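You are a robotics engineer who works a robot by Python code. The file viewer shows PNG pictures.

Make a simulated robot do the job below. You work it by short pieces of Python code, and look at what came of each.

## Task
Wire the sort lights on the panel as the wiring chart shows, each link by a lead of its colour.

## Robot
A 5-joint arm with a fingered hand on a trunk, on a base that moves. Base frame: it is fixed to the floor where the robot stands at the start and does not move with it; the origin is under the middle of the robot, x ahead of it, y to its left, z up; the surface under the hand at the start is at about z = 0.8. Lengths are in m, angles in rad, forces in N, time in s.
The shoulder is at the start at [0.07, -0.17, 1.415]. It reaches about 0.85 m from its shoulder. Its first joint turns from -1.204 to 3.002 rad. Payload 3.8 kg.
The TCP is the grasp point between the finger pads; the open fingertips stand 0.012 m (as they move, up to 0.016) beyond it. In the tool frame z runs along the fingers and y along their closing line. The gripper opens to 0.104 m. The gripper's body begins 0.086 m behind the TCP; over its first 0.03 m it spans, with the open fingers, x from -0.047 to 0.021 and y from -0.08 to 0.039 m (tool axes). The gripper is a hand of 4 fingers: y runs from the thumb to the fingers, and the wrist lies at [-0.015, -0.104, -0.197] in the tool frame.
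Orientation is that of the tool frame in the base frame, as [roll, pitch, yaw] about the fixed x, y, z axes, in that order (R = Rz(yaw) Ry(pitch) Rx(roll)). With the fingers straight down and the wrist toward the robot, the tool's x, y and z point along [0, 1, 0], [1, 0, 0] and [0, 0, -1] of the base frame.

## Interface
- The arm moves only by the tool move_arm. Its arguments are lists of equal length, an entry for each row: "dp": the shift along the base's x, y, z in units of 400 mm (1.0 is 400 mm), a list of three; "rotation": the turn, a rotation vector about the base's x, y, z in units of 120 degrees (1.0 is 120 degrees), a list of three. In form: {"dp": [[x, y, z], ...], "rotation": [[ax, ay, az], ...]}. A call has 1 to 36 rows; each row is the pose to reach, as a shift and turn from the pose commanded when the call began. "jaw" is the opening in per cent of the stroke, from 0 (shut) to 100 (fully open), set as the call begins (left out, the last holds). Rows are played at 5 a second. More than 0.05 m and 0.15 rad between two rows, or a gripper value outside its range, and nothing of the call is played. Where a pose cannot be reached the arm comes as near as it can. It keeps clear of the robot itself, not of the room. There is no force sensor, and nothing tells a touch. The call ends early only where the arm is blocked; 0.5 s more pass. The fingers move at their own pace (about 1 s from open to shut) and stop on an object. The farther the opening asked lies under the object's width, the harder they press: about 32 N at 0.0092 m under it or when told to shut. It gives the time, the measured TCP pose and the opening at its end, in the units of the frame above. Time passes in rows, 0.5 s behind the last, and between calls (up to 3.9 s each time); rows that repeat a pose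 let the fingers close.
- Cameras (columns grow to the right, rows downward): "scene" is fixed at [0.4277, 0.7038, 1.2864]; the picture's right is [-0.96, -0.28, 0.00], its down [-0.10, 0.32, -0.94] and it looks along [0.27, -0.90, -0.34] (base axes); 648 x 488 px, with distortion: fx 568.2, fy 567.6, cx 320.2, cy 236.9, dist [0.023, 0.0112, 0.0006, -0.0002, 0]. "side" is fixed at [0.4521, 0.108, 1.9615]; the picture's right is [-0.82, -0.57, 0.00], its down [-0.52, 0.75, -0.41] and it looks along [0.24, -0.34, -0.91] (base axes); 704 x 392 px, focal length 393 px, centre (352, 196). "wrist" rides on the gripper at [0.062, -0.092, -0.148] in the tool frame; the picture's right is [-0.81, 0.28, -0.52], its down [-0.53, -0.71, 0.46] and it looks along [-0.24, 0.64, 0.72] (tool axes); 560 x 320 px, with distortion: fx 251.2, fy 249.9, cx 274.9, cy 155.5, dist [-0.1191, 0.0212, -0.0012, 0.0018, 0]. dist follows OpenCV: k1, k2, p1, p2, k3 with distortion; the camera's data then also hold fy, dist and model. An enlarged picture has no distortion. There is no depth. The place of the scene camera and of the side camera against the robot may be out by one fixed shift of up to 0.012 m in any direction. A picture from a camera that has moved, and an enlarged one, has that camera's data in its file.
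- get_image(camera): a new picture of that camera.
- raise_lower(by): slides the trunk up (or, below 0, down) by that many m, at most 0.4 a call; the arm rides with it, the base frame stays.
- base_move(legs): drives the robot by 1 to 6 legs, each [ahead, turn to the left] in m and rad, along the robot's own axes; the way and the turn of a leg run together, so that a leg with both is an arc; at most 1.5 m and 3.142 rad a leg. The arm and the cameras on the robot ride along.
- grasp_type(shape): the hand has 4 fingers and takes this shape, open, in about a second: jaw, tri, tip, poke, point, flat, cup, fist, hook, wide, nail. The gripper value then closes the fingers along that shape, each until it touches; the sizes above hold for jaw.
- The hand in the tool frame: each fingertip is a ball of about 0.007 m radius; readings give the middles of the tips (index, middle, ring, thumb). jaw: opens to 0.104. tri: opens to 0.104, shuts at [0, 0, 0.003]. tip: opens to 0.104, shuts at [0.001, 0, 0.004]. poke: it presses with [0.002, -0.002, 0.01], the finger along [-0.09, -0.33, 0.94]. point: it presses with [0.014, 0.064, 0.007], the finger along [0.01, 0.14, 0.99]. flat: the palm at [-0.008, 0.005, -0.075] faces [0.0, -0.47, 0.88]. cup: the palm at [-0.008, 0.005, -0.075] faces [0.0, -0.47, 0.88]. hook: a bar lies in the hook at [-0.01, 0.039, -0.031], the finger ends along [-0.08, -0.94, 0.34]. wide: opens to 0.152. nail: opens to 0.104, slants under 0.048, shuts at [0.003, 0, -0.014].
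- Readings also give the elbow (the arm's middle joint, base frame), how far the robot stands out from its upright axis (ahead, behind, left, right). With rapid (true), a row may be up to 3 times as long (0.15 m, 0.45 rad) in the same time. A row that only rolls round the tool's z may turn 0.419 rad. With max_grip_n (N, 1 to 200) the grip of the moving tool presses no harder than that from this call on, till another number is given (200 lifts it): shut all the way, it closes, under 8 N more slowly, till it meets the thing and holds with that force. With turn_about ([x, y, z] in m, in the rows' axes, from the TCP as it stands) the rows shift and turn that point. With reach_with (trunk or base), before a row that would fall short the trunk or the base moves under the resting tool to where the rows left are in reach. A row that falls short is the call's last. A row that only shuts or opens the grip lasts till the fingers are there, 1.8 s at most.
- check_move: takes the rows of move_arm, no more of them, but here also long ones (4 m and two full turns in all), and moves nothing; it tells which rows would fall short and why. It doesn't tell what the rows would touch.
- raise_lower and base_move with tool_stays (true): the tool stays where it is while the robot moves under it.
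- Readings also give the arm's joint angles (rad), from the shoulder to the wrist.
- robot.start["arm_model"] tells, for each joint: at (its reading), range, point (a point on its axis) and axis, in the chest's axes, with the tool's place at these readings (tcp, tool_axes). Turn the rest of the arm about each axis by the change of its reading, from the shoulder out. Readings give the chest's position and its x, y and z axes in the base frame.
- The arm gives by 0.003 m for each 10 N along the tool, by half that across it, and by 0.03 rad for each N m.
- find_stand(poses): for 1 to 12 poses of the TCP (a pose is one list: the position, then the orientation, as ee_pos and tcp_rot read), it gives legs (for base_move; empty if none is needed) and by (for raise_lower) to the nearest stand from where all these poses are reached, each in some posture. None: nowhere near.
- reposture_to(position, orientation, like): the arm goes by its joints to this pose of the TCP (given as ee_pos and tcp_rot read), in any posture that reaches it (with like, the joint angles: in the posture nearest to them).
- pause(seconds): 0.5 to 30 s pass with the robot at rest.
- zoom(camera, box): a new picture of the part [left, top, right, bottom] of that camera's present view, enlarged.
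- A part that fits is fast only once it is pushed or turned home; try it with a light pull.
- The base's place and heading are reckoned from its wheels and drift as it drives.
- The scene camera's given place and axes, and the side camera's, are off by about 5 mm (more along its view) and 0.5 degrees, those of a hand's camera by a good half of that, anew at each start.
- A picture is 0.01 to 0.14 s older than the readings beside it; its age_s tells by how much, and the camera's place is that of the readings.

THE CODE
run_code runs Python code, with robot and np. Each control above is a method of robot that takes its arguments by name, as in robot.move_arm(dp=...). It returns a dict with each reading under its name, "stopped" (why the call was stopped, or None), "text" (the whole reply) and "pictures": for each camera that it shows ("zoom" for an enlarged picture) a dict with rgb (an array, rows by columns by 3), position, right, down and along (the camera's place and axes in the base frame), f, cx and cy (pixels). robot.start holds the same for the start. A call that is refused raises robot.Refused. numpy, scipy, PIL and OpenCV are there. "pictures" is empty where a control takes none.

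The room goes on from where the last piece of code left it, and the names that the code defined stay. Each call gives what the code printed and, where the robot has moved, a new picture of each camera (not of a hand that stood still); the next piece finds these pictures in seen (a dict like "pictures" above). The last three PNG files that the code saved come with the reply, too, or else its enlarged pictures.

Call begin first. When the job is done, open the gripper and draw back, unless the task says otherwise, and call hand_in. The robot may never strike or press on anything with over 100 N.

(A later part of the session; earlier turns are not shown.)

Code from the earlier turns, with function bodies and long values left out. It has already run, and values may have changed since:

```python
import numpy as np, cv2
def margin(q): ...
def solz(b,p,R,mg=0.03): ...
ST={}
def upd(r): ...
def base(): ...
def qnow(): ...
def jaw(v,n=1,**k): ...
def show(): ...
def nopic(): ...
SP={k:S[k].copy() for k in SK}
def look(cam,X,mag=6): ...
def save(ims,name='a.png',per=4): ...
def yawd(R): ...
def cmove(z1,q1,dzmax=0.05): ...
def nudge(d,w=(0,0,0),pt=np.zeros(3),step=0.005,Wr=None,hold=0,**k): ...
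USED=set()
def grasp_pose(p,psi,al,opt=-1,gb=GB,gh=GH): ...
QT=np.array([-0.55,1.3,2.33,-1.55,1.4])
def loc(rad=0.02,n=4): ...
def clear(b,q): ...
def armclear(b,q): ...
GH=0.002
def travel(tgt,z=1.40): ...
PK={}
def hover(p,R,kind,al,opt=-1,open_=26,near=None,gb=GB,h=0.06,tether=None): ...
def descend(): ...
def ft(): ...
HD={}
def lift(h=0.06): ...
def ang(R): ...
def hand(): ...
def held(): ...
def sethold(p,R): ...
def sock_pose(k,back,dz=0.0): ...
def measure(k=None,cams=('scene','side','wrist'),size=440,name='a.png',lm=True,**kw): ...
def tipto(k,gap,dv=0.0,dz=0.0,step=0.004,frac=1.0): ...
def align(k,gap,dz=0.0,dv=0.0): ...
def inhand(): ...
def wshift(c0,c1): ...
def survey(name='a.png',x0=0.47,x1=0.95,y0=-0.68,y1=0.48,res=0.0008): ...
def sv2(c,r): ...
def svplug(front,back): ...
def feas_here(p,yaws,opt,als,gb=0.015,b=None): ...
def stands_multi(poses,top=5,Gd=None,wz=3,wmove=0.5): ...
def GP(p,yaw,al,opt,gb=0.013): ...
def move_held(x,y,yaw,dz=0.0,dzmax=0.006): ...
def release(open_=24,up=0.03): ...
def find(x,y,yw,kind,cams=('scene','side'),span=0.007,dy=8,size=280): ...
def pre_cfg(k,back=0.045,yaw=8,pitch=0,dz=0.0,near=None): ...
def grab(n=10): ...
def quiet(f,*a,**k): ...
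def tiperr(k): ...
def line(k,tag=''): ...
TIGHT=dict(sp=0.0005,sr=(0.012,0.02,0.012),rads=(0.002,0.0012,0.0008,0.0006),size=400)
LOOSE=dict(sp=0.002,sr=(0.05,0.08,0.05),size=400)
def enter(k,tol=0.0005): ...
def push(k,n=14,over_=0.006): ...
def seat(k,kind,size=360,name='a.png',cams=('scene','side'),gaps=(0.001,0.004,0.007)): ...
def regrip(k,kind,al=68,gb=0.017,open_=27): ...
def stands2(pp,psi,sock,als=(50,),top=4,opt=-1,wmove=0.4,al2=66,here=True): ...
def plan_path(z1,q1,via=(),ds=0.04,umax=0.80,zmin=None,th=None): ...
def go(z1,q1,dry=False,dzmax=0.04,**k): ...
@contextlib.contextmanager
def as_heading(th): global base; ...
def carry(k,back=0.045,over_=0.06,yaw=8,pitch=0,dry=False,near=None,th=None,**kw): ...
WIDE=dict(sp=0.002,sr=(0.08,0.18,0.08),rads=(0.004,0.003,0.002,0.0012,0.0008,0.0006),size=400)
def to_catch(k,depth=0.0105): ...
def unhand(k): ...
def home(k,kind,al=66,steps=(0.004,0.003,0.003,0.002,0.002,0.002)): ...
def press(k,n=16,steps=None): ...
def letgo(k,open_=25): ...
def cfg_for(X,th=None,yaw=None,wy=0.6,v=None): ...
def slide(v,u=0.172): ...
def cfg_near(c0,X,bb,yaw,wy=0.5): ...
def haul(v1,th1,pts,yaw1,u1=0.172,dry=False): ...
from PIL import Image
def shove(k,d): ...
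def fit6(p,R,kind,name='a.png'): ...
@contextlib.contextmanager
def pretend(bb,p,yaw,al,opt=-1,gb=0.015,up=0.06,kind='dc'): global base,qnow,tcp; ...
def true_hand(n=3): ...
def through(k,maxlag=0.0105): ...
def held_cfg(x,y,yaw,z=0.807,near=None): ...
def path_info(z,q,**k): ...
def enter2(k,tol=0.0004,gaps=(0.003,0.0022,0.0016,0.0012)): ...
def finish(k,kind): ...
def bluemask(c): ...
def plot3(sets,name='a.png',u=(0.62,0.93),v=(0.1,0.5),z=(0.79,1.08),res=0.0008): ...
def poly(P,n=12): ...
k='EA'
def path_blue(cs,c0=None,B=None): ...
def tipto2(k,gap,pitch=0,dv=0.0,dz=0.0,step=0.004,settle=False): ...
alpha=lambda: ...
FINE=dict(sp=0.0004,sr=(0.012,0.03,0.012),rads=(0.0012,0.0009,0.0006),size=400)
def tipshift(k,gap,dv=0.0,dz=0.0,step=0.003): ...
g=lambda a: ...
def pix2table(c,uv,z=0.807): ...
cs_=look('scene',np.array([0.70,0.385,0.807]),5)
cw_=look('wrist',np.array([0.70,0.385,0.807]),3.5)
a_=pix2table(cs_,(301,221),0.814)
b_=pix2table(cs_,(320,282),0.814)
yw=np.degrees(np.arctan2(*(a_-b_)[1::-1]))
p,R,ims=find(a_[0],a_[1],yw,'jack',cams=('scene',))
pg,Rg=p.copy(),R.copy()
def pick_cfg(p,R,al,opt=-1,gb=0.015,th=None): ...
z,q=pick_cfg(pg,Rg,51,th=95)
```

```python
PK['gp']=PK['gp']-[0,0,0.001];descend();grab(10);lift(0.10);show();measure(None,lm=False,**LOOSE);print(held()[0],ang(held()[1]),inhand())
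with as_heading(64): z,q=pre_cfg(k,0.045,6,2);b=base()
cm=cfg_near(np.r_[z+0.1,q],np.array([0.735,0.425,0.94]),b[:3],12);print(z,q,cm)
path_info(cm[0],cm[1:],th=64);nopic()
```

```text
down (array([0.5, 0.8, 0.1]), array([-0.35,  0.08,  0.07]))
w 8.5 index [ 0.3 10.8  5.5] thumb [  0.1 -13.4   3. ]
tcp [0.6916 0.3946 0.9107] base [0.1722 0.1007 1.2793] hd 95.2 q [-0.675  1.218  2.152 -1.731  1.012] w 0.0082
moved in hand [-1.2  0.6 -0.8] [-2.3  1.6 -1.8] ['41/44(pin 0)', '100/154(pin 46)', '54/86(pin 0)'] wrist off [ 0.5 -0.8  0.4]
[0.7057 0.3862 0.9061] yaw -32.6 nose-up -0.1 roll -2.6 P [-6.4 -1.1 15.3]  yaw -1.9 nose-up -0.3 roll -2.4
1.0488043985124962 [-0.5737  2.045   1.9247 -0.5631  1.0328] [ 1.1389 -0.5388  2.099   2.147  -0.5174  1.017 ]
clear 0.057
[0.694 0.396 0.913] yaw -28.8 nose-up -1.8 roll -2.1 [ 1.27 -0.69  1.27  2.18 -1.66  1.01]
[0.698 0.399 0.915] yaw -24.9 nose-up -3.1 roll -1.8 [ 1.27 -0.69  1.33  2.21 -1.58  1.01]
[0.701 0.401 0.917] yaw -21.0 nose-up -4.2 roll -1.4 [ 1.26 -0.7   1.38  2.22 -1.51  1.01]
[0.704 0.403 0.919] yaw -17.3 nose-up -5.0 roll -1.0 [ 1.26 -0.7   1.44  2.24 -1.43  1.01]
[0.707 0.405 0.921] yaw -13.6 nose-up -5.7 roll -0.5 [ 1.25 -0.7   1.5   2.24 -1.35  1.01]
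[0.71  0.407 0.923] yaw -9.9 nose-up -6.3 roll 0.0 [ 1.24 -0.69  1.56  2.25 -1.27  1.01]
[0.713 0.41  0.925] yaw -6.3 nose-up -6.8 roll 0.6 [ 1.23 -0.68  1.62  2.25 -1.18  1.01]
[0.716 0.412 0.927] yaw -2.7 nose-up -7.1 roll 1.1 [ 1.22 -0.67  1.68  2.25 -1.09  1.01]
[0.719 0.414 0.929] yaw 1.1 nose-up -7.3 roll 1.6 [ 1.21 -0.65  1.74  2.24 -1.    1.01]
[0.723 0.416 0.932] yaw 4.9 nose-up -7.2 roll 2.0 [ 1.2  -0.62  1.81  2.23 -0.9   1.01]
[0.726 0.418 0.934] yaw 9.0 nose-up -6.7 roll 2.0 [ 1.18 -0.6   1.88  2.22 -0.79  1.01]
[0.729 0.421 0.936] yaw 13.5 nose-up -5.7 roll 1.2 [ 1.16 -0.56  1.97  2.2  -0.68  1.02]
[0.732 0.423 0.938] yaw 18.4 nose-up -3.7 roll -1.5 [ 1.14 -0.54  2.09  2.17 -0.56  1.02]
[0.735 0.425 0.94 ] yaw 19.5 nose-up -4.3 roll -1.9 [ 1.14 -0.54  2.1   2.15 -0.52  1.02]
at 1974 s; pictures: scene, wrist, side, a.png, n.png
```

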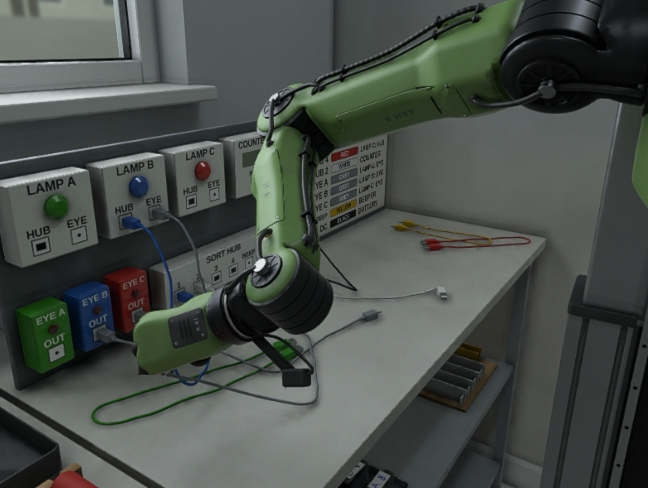

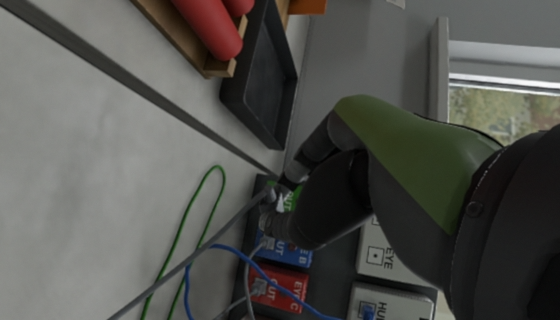

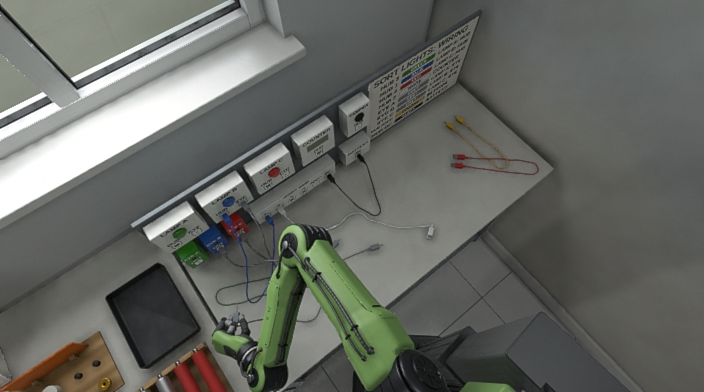

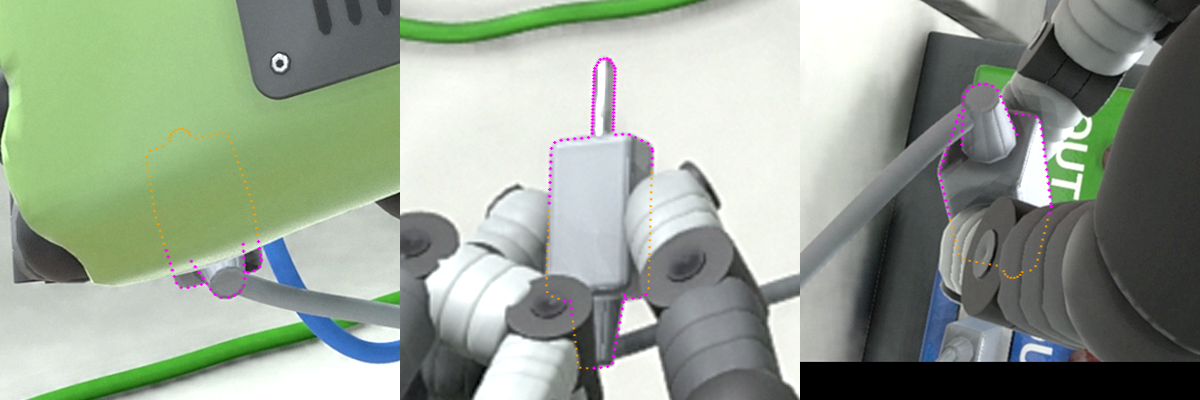

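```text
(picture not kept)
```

```python
go(cm[0],cm[1:],th=64)
if loc(0.008,3): HD['off']=np.zeros(3)
z,q=pre_cfg(k,0.045,4,2,near=q);cmove(z+0.02,q,0.02);cmove(z,q,0.02);r=measure(k,lm=False,**WIDE);print(ft(),inhand())
align(k,0.013);r=measure(k,lm=False,**TIGHT);print(HD['off'],ft(),inhand(),alpha());nopic()
```

```text
loc: too few 0
moved in hand [-0.5 -0.  -1.5] [ 2.3  0.9 -0.1] ['48/60(pin 12)', '80/110(pin 67)', '89/92(pin 0)'] wrist off [ 2.5 -2.5 -0.5]
tip-socket (u,v,z) mm [-30.7   0.   -1.6] face [-44.7  -1.   -2. ] yaw 4.0 nose-up 1.4 roll 2.4
w 8.1 index [ 1.7 10.5  3.8] thumb [  1.2 -13.5   2.9] P [-4.9 -1.1 15.8]  yaw -2.1 nose-up -1.0 roll -0.1
moved in hand [-0.2 -0.  -0. ] [-0.   0.3  0.5] ['40/52(pin 0)', '80/96(pin 66)', '90/93(pin 0)'] wrist off [-1.   0.9  0.6]
tip-socket (u,v,z) mm [-13.6  -0.1  -0.7] face [-27.6  -0.2  -0.8] yaw 0.6 nose-up 0.2 roll 0.9
[ 0.0024 -0.0009  0.0001] w 8.0 index [ 1.7 10.5  3.8] thumb [  1.2 -13.5   2.9] P [-4.8 -1.1 15.7]  yaw -1.6 nose-up -1.3 roll -0.1 52.50091313451047
at 2020 s; pictures: scene, wrist, side, a.png, n.png
```

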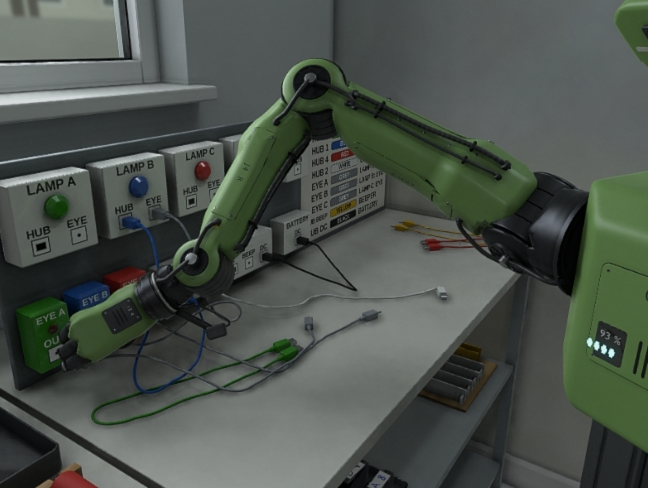

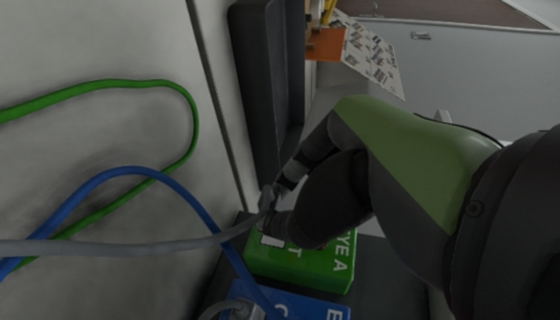

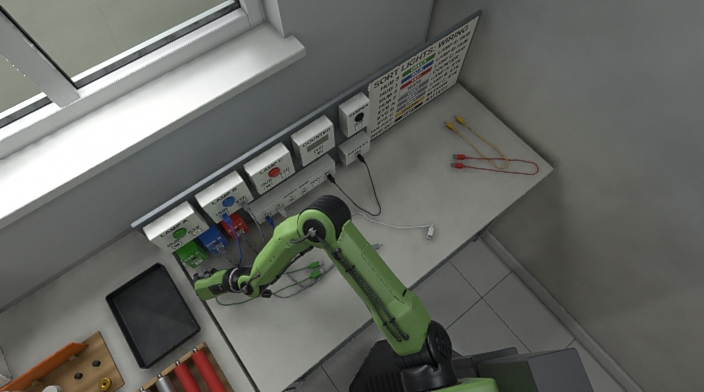

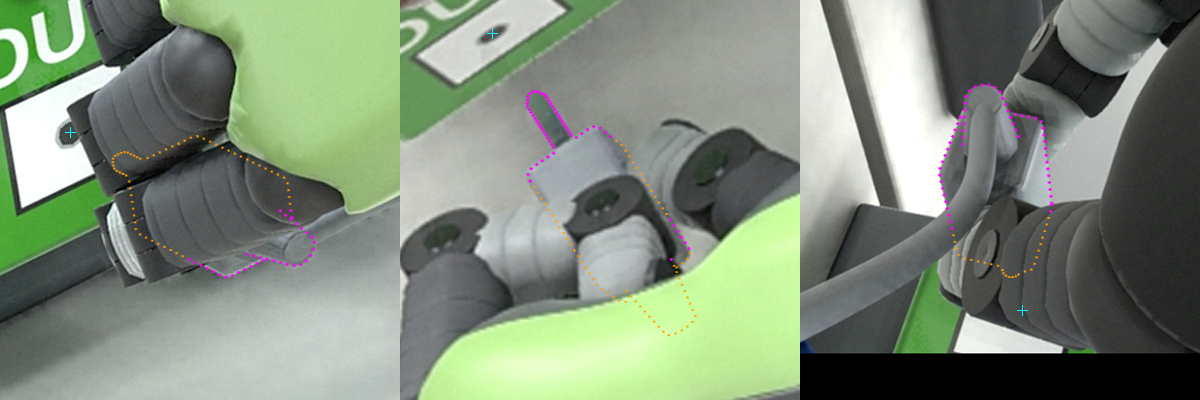

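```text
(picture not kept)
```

```python
tipshift(k,0.009);r=measure(k,lm=False,**TIGHT)
tipshift(k,0.0055);r=measure(k,lm=False,**FINE);print(HD['off'],ft());nopic()
```

```text
moved in hand [ 0.  -0.   0.1] [-0.  -0.3  0. ] ['38/48(pin 0)', '88/102(pin 63)', '83/89(pin 0)'] wrist off [ 0.3 -0.9 -0.1]
tip-socket (u,v,z) mm [-8.4 -0.1  0.5] face [-22.4  -0.2   0.4] yaw 0.5 nose-up 0.5 roll 0.9
moved in hand [0.1 0.1 0. ] [-0.2 -0.2  0. ] ['42/48(pin 0)', '69/92(pin 48)', '85/89(pin 0)'] wrist off [ 0.1  0.4 -0.5]
tip-socket (u,v,z) mm [-5.1  0.3 -0.3] face [-19.1   0.1  -0.4] yaw 0.7 nose-up 0.6 roll 0.5
[ 0.0029 -0.0014 -0.0006] w 8.0 index [ 1.7 10.5  3.8] thumb [  1.2 -13.5   2.9]
at 2022 s; pictures: scene, wrist, side, a.png, n.png
```

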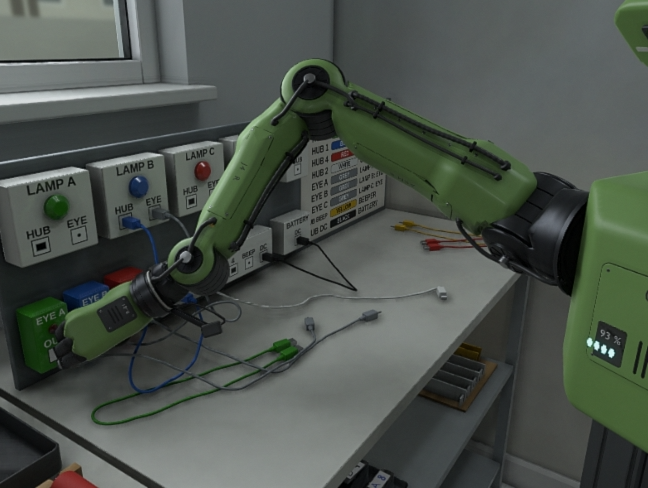

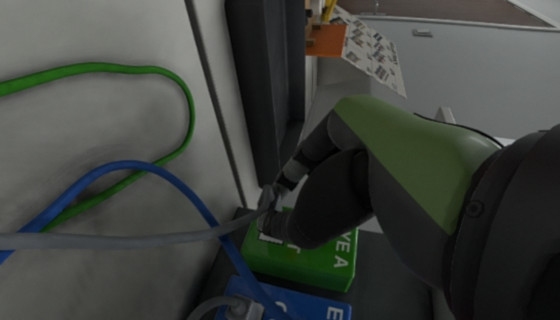

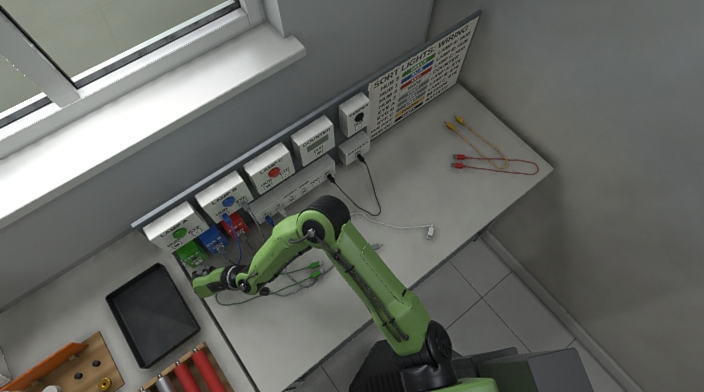

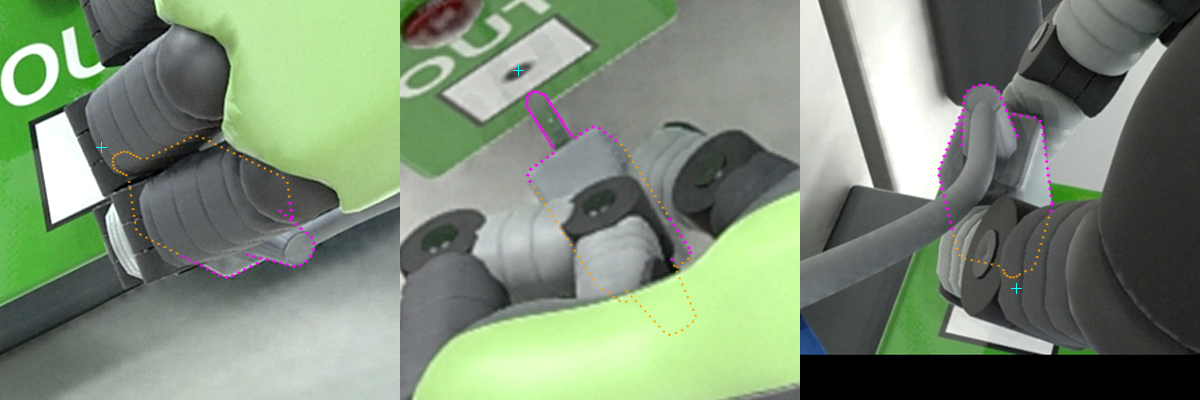

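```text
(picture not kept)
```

```python
tipshift(k,-0.0045,step=0.002);HD['cmd']=0.0045
r=measure(k,lm=False,axis=SP[k],**LOOSE);print(HD['off'],ft());nopic()
```

```text
moved in hand [ 0.1  0.2 -0.6] [ 1.   1.7 -0.3] ['44/50(pin 0)', '27/56(pin 9)', '80/88(pin 0)'] wrist off [-0.   0.3  0.6]
tip-socket (u,v,z) mm [ 3.3 -0.1 -0.5] face [-10.7  -0.1  -0.2] yaw 0.2 nose-up -1.2 roll 1.2
[ 0.0029 -0.0012 -0.    ] w 8.1 index [ 1.7 10.5  3.8] thumb [  1.2 -13.5   2.9]
at 2023 s; pictures: scene, wrist, side, a.png, n.png
```

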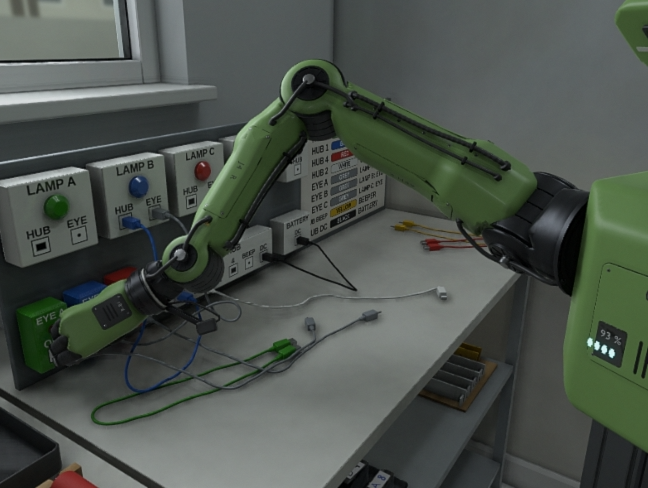

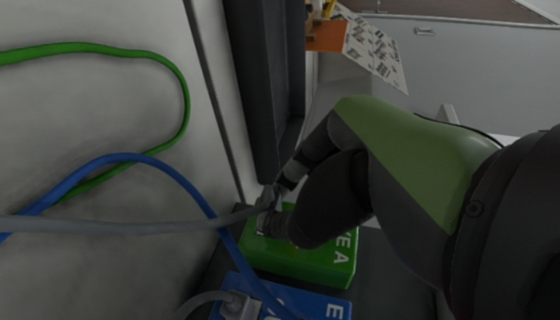

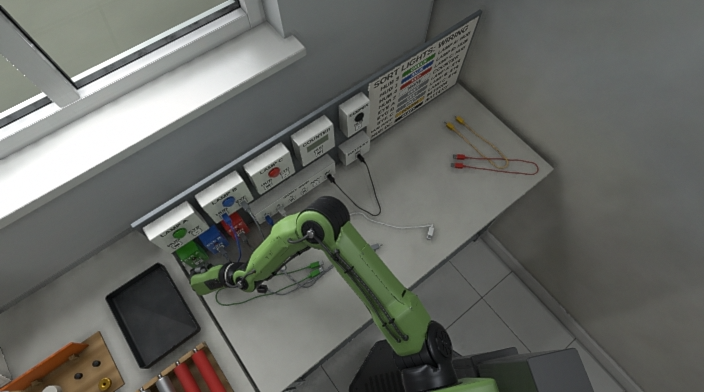

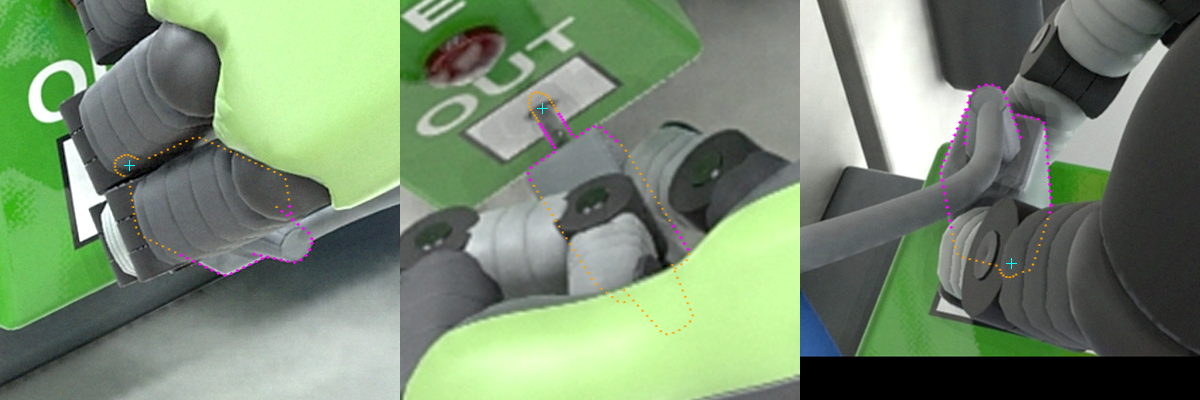

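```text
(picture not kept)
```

```python
shove(k,0.003);ok=through(k,0.0115);print(ok,armclear(base(),qnow()));nopic()
```

```text
cmd 7.5 tip [ 4.4  0.6 -0.3] face -9.6 yaw 1.2 nose-up -2.0 roll 2.0 | [-0.4  0.4 -0.3] [0.9 0.8 1.1] ['44/48(pin 0)', '24/54(pin 10)', '82/90(pin 0)']  
    w 8.1 index [ 1.7 10.5  3.8] thumb [  1.2 -13.5   2.9]
cmd 9.5 tip [ 7.3  0.2 -0.7] face -6.7 yaw 1.7 nose-up -2.4 roll 2.1 | [-0.9 -0.7  0.2] [0.2 0.2 0.4] ['48/51(pin 0)', '21/27(pin 3)', '85/91(pin 0)']  
    w 8.2 index [ 1.7 10.5  3.8] thumb [  1.2 -13.5   2.9]
cmd 11.5 tip [ 8.1  0.  -0.4] face -5.9 yaw -0.9 nose-up 0.9 roll 1.9 | [-0.1 -0.4  0.6] [ 0.1 -3.3 -2.3] ['40/51(pin 0)', '20/31(pin 5)', '81/93(pin 0)']  
    w 8.2 index [ 1.9 10.4  4.4] thumb [  1.2 -13.5   2.9]
cmd 13.5 tip [ 8.3  0.1 -0.4] face -5.7 yaw -0.3 nose-up 0.4 roll 2.5 | [-0.2  0.  -0.1] [0.5 0.5 0.6] ['41/52(pin 0)', '18/25(pin 1)', '84/93(pin 0)']  
    w 8.5 index [ 1.9 10.4  4.4] thumb [  2.4 -14.5   3.3]
cmd 15.0 tip [ 8.7  0.  -0.4] face -5.2 yaw -2.0 nose-up -1.3 roll 4.0 | [-0.8 -0.2  0.5] [ 1.6  1.5 -1.8] ['41/53(pin 0)', '16/18(pin 0)', '81/93(pin 0)']  
    w 8.3 index [ 1.5 11.8  4.1] thumb [  2.6 -12.4   2.6]
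cmd 16.5 tip [ 9.1 -0.  -0.4] face -4.9 yaw -0.7 nose-up -0.9 roll 3.5 | [ 0.6  1.  -0.1] [-0.6 -0.4  1.3] ['44/53(pin 0)', '14/19(pin 0)', '83/95(pin 0)']  
    w 8.3 index [ 1.5 11.8  4.1] thumb [  2.6 -12.4   2.6]
cmd 18.0 tip [ 9.6  0.1 -0.5] face -4.4 yaw 0.9 nose-up -1.0 roll 2.0 | [ 0.   0.1 -0.1] [-1.4 -0.1  1.7] ['45/52(pin 0)', '9/17(pin 0)', '86/91(pin 0)']  
    w 7.3 index [1.6 9.9 4.4] thumb [  2.6 -12.4   2.6]
cmd 19.5 tip [10.3  0.4 -0.8] face -3.7 yaw 2.0 nose-up -1.3 roll 0.5 | [-0.5 -0.1  0.2] [-1.3  0.3  1.1] ['29/44(pin 0)', '0/3(pin 0)', '86/93(pin 0)']  
    w 7.2 index [ 2.3 10.9  5. ] thumb [  0.7 -13.1   2.8]
cmd 21.0 tip [13.4  0.4 -0.2] face -0.6 yaw 0.4 nose-up -0.3 roll 0.2 | [ 0.4 -0.3  0.2] [-0.2 -1.  -1.5] ['44/52(pin 0)', '1/4(pin 0)', '86/90(pin 0)']  
    w 7.2 index [ 2.3 10.9  5. ] thumb [  0.7 -13.1   2.8]
True [0.013 0.182 0.107 0.1  ]
at 2031 s; pictures: scene, wrist, side, a.png, n.png
```

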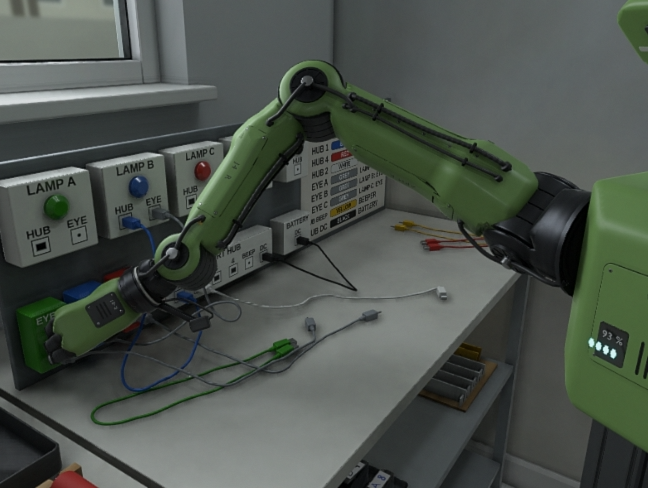

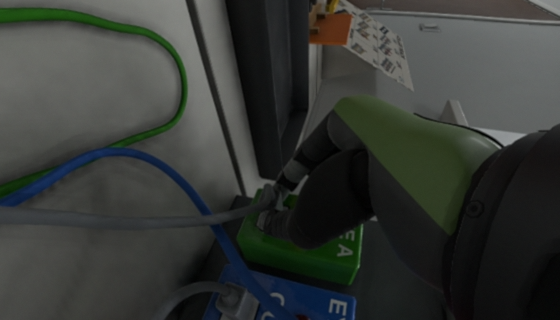

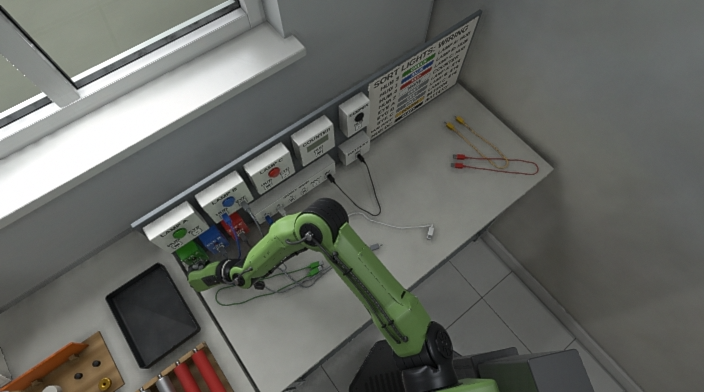

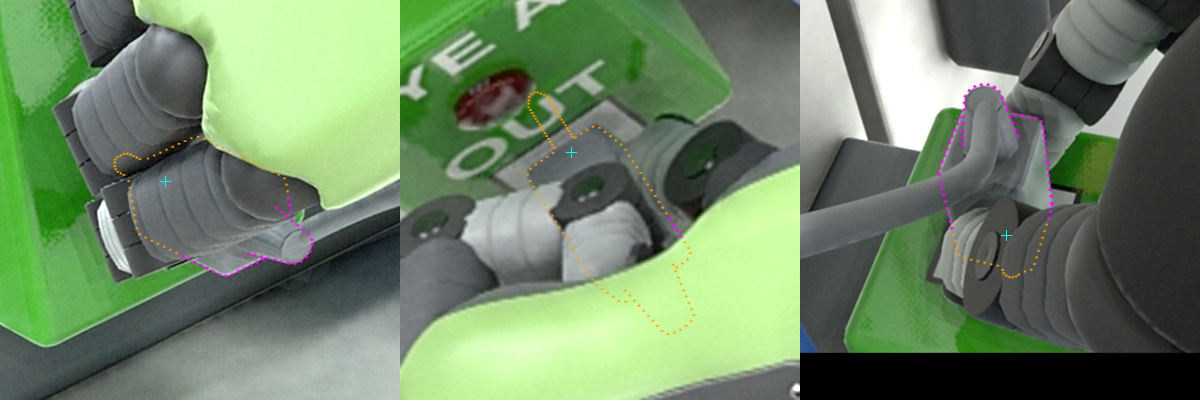

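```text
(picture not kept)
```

```python
for i in range(2):
    shove(k,0.0016);T=np.array(ST['fingertips'])
    if max(abs(T[0,0]),abs(T[3,0]))>0.005: break
def letgo2(k,open_=25,out=(-0.06,0.005,0.02)):
    lag=max(0,HD['cmd']-tiperr(k)[0]-0.004)
    if lag>0.001: nudge([-lag,0.15*lag,-0.1*lag],pt=HD['P'],step=0.002)
    jaw(open_,4);nudge([-0.010,0,0.014],step=0.006);lift(0.03);nudge(list(out),step=0.01);USED.add(k)
letgo2(k);lift(0.05);r=seat(k,'jack',cams=('scene','side'));r=seat('EB','jack',cams=('scene',),name='b.png');show();nopic()
```

```text
cmd 22.6 tip [13.5  0.3 -0.3] face -0.5 yaw 0.3 nose-up -0.1 roll -0.2 | [-0.2 -0.1  0.2] [-0.4 -0.4 -0.2] ['44/52(pin 0)', '0/2(pin 0)', '83/91(pin 0)']  
    w 7.2 index [ 1.4 11.1  2.8] thumb [  0.7 -13.1   2.8]
cmd 24.2 tip [13.4  0.3 -0.1] face -0.6 yaw 0.3 nose-up -0.1 roll -0.3 | [-0.4 -0.1  0. ] [ 0.1  0.  -0. ] ['47/52(pin 0)', '1/2(pin 0)', '87/92(pin 0)']  
    w 7.2 index [ 1.4 11.1  2.8] thumb [  0.7 -13.1   2.8]
EA face [-2.5  0.8  0.6] yaw -0.8 nose-up -1.0 roll 6.2 ['94/107(pin 0)', '59/75(pin 0)']
EB face [-0.5 -0.  -0.1] yaw 1.0 nose-up 1.1 roll 2.7 ['104/109(pin 0)']
tcp [0.8217 0.4121 0.9747] base [0.172  0.1    1.1476] hd 63.9 q [-0.592  2.147  2.032 -0.752  1.166] w 0.0275
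at 2040 s; pictures: scene, wrist, side, a.png, b.png, n.png
```

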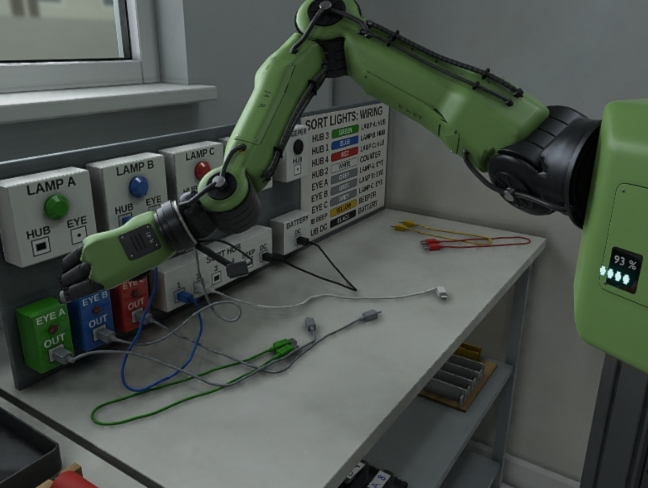

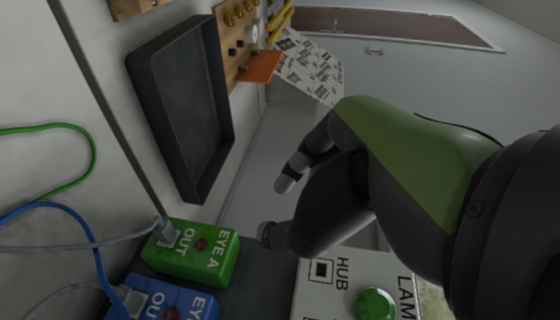

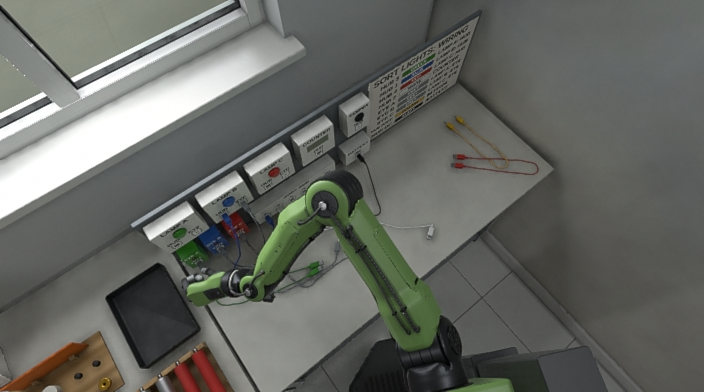

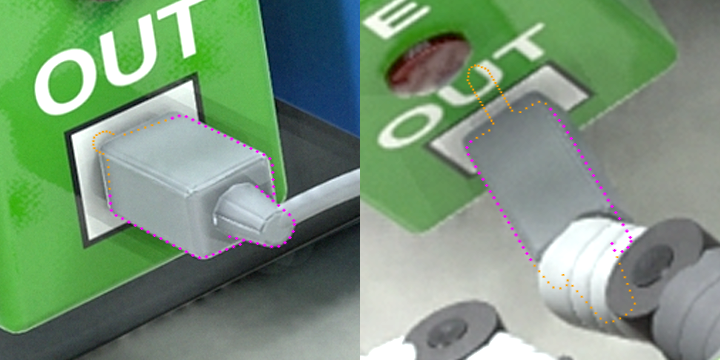

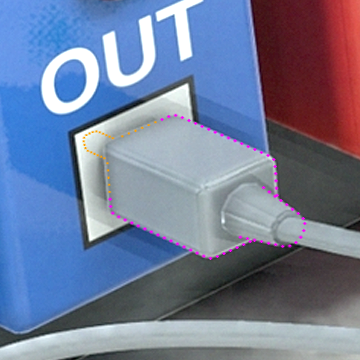

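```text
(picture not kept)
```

```python
nudge([-0.07,-0.03,0.04],step=0.015)
r=seat('EA','jack',cams=('scene',),size=500);r=seat('EA','jack',cams=('scene','side'),size=500,name='b.png');nopic()
```

```text
EA face [-1.7  0.2  0.2] yaw -1.0 nose-up -0.8 roll 1.9 ['95/105(pin 0)']
EA face [-0.4  0.1  0.1] yaw -0.1 nose-up 0.2 roll -3.0 ['92/108(pin 0)', '86/119(pin 0)']
at 2042 s; pictures: scene, wrist, side, a.png, b.png, n.png
```

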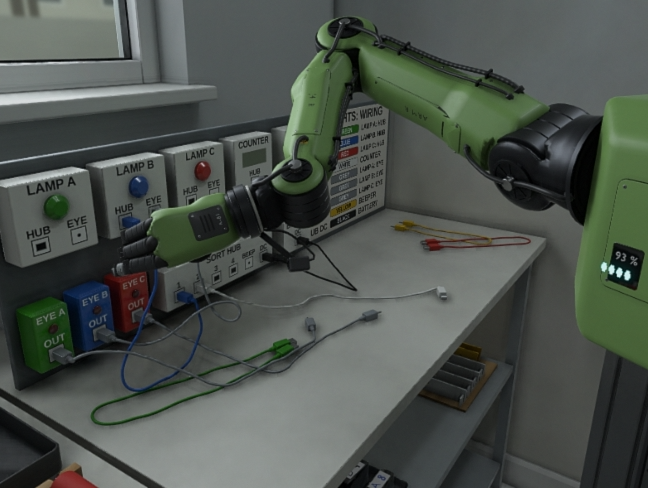

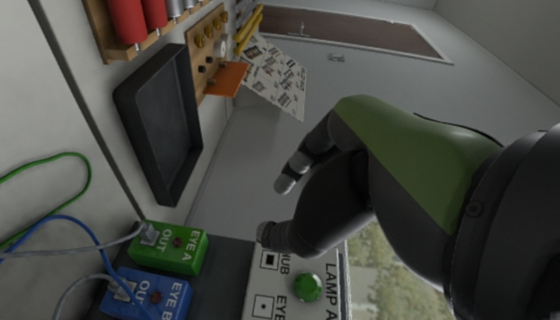

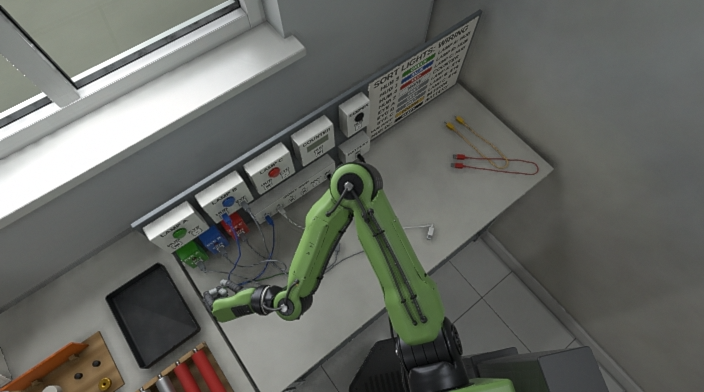

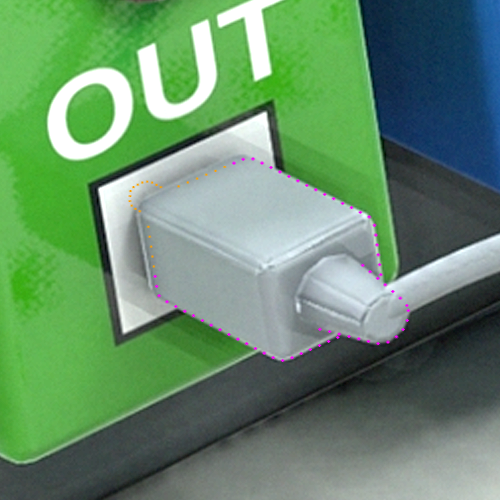

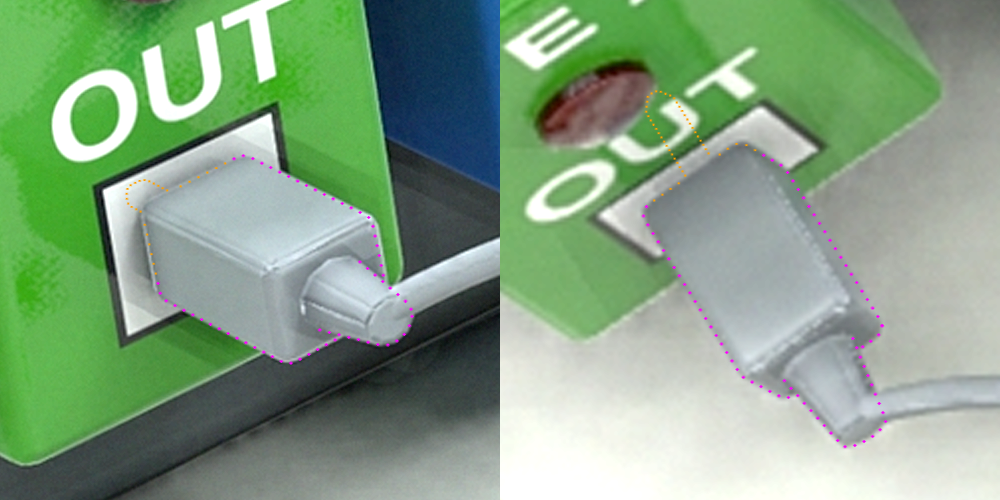

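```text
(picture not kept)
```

```python
go(1.45,QT,dry=True);go(1.45,QT);loc(0.01);upd(robot.base_move(legs=[[0,float(np.radians(30)-base()[2])]]));show();survey('sv.png',0.5,0.95,-0.25,0.48,0.0006);nopic()
```

```text
clear 0.126
[[0.75 0.75 0.75 0.75 0.75 0.75 0.75 0.75 0.75 0.75]
 [0.37 0.35 0.33 0.32 0.3  0.29 0.27 0.25 0.24 0.22]
 [1.03 1.04 1.05 1.06 1.07 1.08 1.1  1.11 1.12 1.13]]
lean [57, 53, 49, 45, 42, 38, 35, 32, 29, 27]
loc (13, 13, 0.04) shift [ 1.3 -0.6 -1.7] [-0.12  0.09 -0.12]
tcp [ 0.7241 -0.1101  1.1295] base [0.1741 0.1007 1.4504] hd 31.1 q [-0.559  1.309  2.332 -1.55   1.415] w 0.0275
at 2064 s; pictures: scene, wrist, side, sv.png, n.png
```

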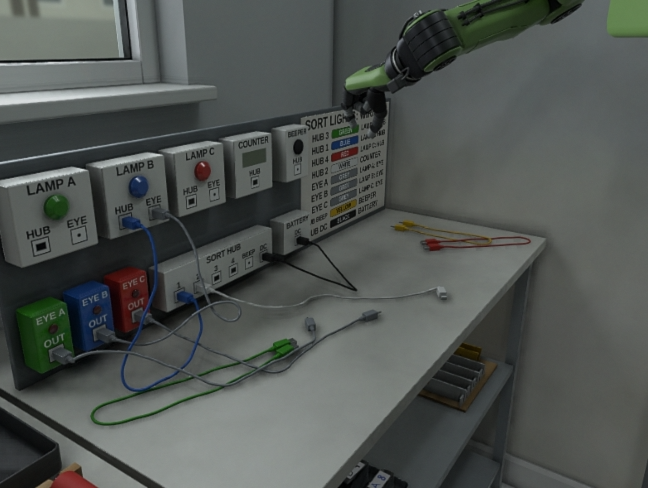

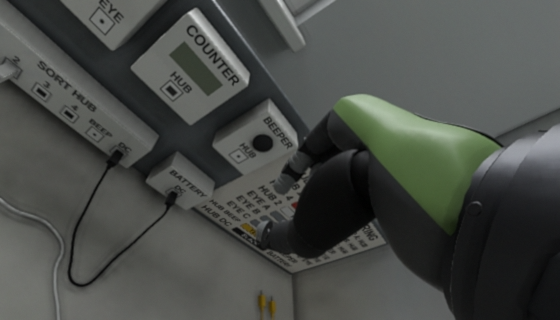

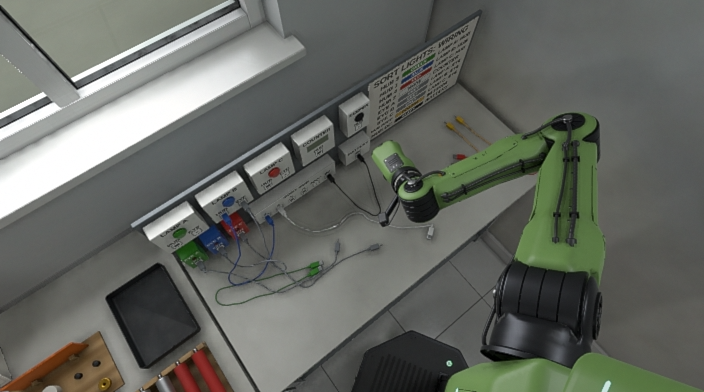

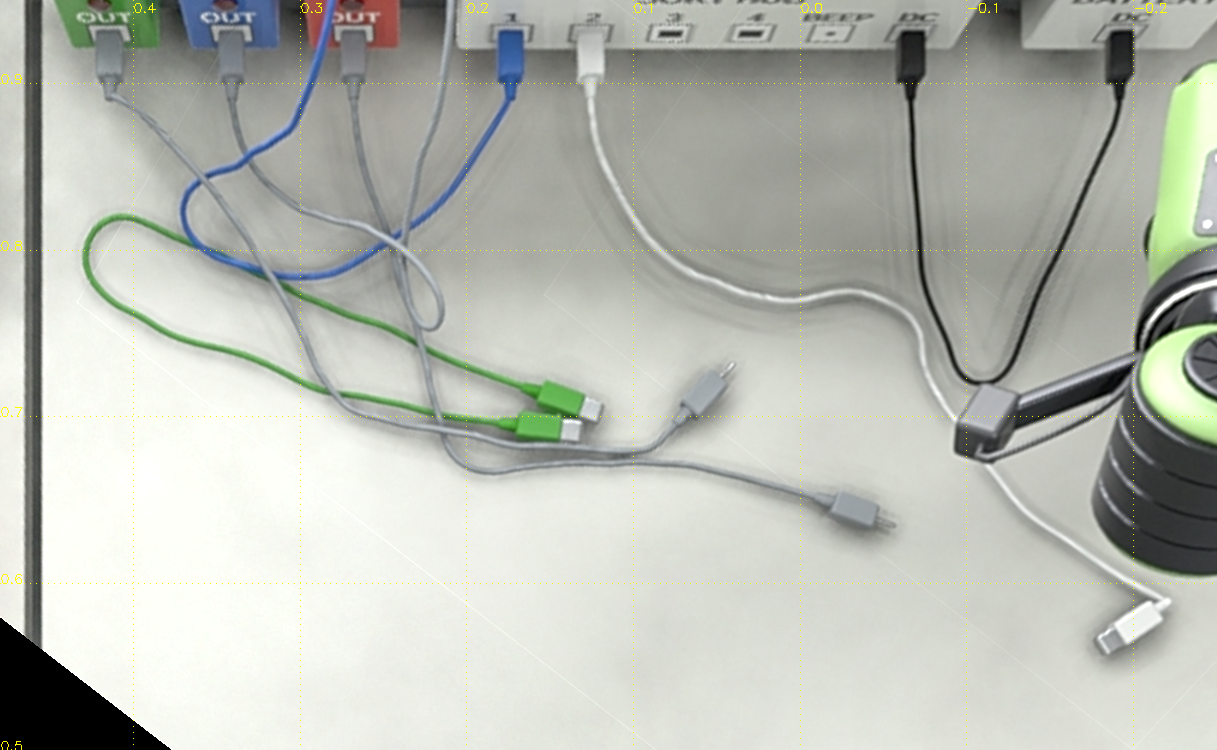

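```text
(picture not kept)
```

```python
x,y,yw=svplug((718,376),(688,408));p,R,ims=find(x,y,yw,'jack');save(ims,'b.png',4);pg,Rg=p.copy(),R.copy();p6,R6=fit6(pg,Rg,'jack')
o=stands2(pg,np.radians(yawd(Rg)),'LA_eye',als=(50,54),top=6);nopic()
```

```text
plug [0.722  0.0489 0.807 ] -43.1 [0.66, 0.61]
fit6 [0.7218 0.049  0.807 ] yaw -43.3 nose-up -1.6 roll -1.9 ['111/127(pin 13)', '161/198(pin 59)']
1.81 al 54 at 0.130 -0.06 pick 80 z 1.18 q [-0.89  1.36  2.18 -1.71  1.2 ] | plug 80 z 1.28 q [-0.93  2.04  1.38 -0.41  1.36] drift 1.2 | z2 1.22
1.88 al 50 at 0.130 -0.03 pick 70 z 1.15 q [-0.72  1.34  2.28 -1.67  1.01] | plug 70 z 1.25 q [-0.94  2.28  1.4  -0.29  1.52] drift 1.2 | z2 1.19
2.17 al 50 at 0.130 -0.06 pick 80 z 1.20 q [-0.91  1.36  2.15 -1.61  1.26] | plug 80 z 1.29 q [-0.95  2.05  1.33 -0.32  1.41] drift 1.4 | z2 1.22
2.25 al 54 at 0.130 -0.09 pick 85 z 1.20 q [-0.86  1.29  2.11 -1.69  1.19] | plug 85 z 1.30 q [-0.96  1.99  1.3  -0.39  1.38] drift 1.4 | z2 1.24
2.38 al 50 at 0.175 -0.06 pick 80 z 1.17 q [-0.89  1.35  2.34 -1.81  1.24] | plug 80 z 1.31 q [-0.96  2.06  1.5  -0.5   1.43] drift 0.9 | z2 1.24
2.45 al 50 at 0.175 -0.09 pick 85 z 1.19 q [-0.87  1.27  2.26 -1.79  1.23] | plug 85 z 1.33 q [-0.99  2.01  1.42 -0.48  1.45] drift 1.0 | z2 1.25
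at 2064 s; pictures: b.png, a.png, n.png
```

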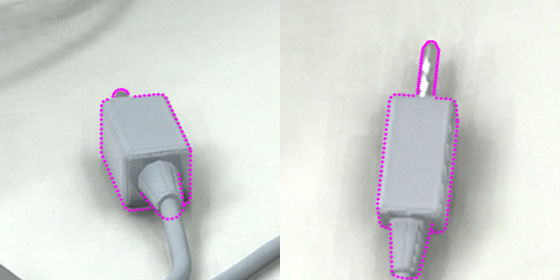

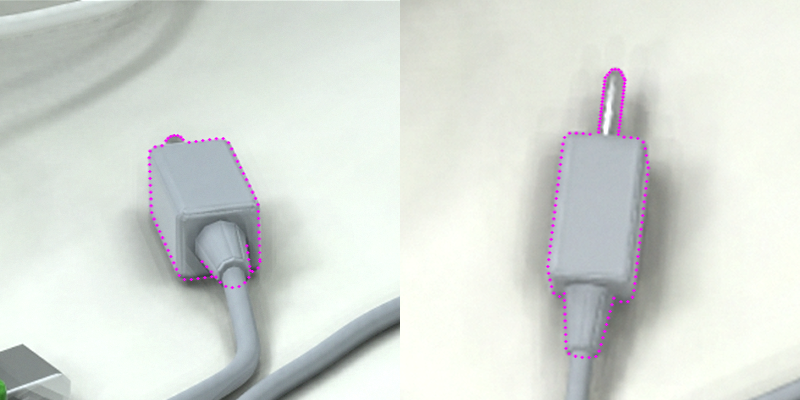

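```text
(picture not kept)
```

```python
travel((0.14,-0.04,75));k='LA_eye'
save(hover(pg,Rg,'jack',52),'a.png',3);show();nopic()
```

```text
legs [[0.0, 0.802], [-0.143, 0.0], [0.0, -0.036]]
loc (14, 14, 0.04) shift [-1.6  2.7  0.5] [-0.21 -0.11  0.17]
loc (10, 10, 0.02) shift [-0.  -0.2  0.4] [-0.2  -0.13  0.03]
tcp [0.6835 0.1913 1.0783] base [ 0.139  -0.035   1.3967] hd 74.7 q [-0.552  1.311  2.34  -1.564  1.408] w 0.0275
Traceback (most recent call last):
  File "code201", line 2, in <module>
    save(hover(pg,Rg,'jack',52),'a.png',3);show();nopic()
         ~~~~~^^^^^^^^^^^^^^^^^
RuntimeError: no pick solution
at 2071 s; pictures: scene, wrist, side, 3655_zoom.png, 3656_zoom.png, 3657_zoom.png
```

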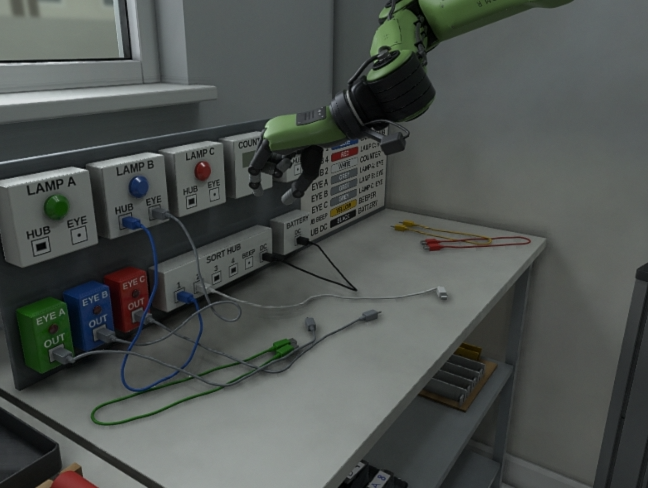

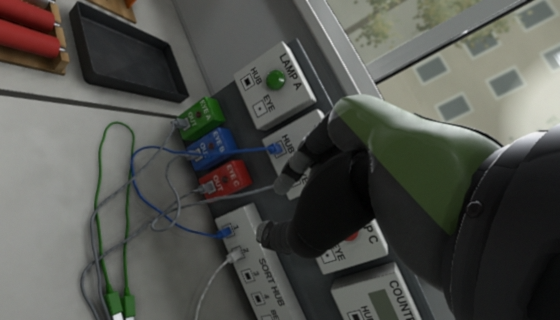

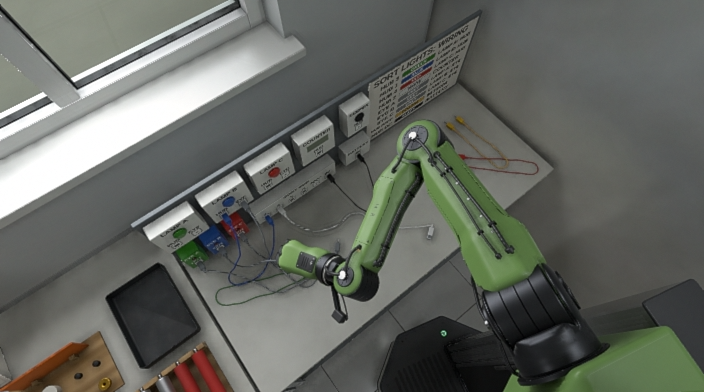

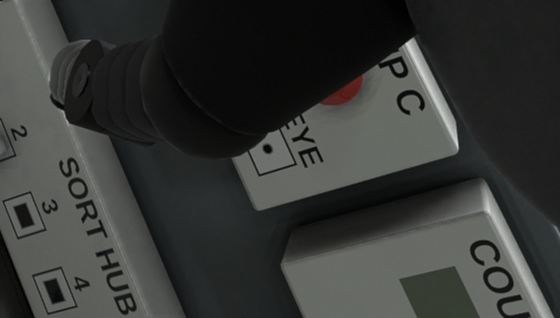

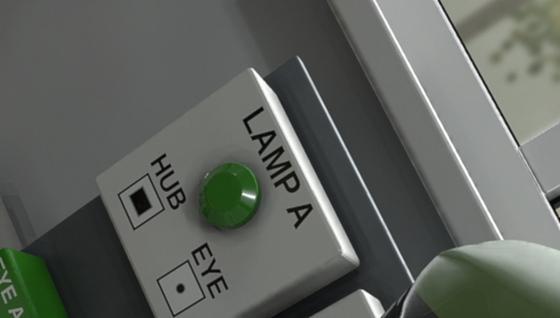

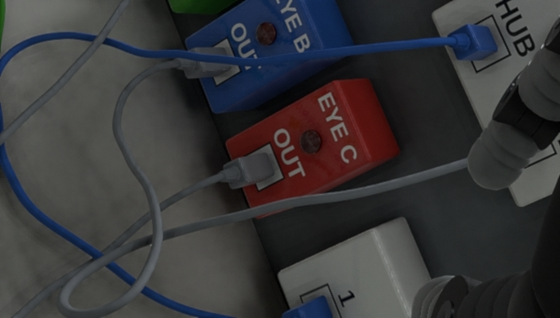

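```python
b=base()
for th in(64,67,70,73,76,79,82,85):
    print(th,end=' ');feas_here(pg,[yawd(Rg)],-1,[48,50,52,54],b=np.array([b[0],b[1],np.radians(th)]))
o=stands2(pg,np.radians(yawd(Rg)),'LA_eye',als=(48,50,52,54),top=0)
```

```text
64   -43 1.11a      |1.09a      |1.07a      |           
67   -43 1.13a      |1.12a      |1.10a      |1.09a      
70   -43 1.16a      |1.14a      |1.13a      |1.12a      
73   -43            |           |1.16a      |1.14a      
76   -43            |           |           |           
79   -43            |1.20a      |           |           
82   -43            |           |           |           
85   -43            |           |           |           
2.01 al 48 at 0.139 -0.03 (here) pick 70 z 1.16 q [-0.69  1.31  2.3  -1.67  0.99] | plug 70 z 1.26 q [-0.95  2.3   1.4  -0.28  1.56] drift 1.1 | z2 1.20
2.14 al 50 at 0.139 -0.03 (here) pick 70 z 1.14 q [-0.68  1.32  2.32 -1.72  0.96] | plug 70 z 1.26 q [-0.95  2.3   1.42 -0.33  1.54] drift 1.1 | z2 1.20
2.28 al 52 at 0.139 -0.03 (here) pick 70 z 1.13 q [-0.66  1.33  2.34 -1.77  0.93] | plug 70 z 1.25 q [-0.95  2.3   1.44 -0.37  1.52] drift 1.0 | z2 1.20
2.39 al 54 at 0.139 -0.03 (here) pick 70 z 1.12 q [-0.64  1.33  2.36 -1.82  0.9 ] | plug 70 z 1.25 q [-0.95  2.3   1.46 -0.42  1.5 ] drift 1.0 | z2 1.20
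at 2071 s; pictures: none, as the robot has not moved
```

```python
upd(robot.base_move(legs=[[0,float(np.radians(70)-base()[2])]]));loc(0.008,3)
save(hover(pg,Rg,'jack',50),'a.png',3);show();nopic()
```

```text
loc (10, 10, 0.04) shift [-0.6 -1.1  0.2] [-0.37 -0.09  0.05]
pick cfg 1.144 [-0.6739  1.3179  2.3196 -1.7205  0.9592] [0.022 0.189 0.119 0.093]
landmarks (13, 13, 0.02) [0.3 3.1 0.4]
plug view poor [-2.4756  2.0623 -0.3071]
off [0.2805 3.1307 0.4218] [0.56] (array([ 1.4, -0.9,  0. ]), array([-0.1 ,  0.14,  0.28]))
tcp [0.7109 0.0597 0.8338] base [ 0.1402 -0.0369  1.1668] hd 70.2 q [-0.67   1.314  2.318 -1.716  0.951] w 0.0275
at 2086 s; pictures: scene, wrist, side, a.png, n.png
```

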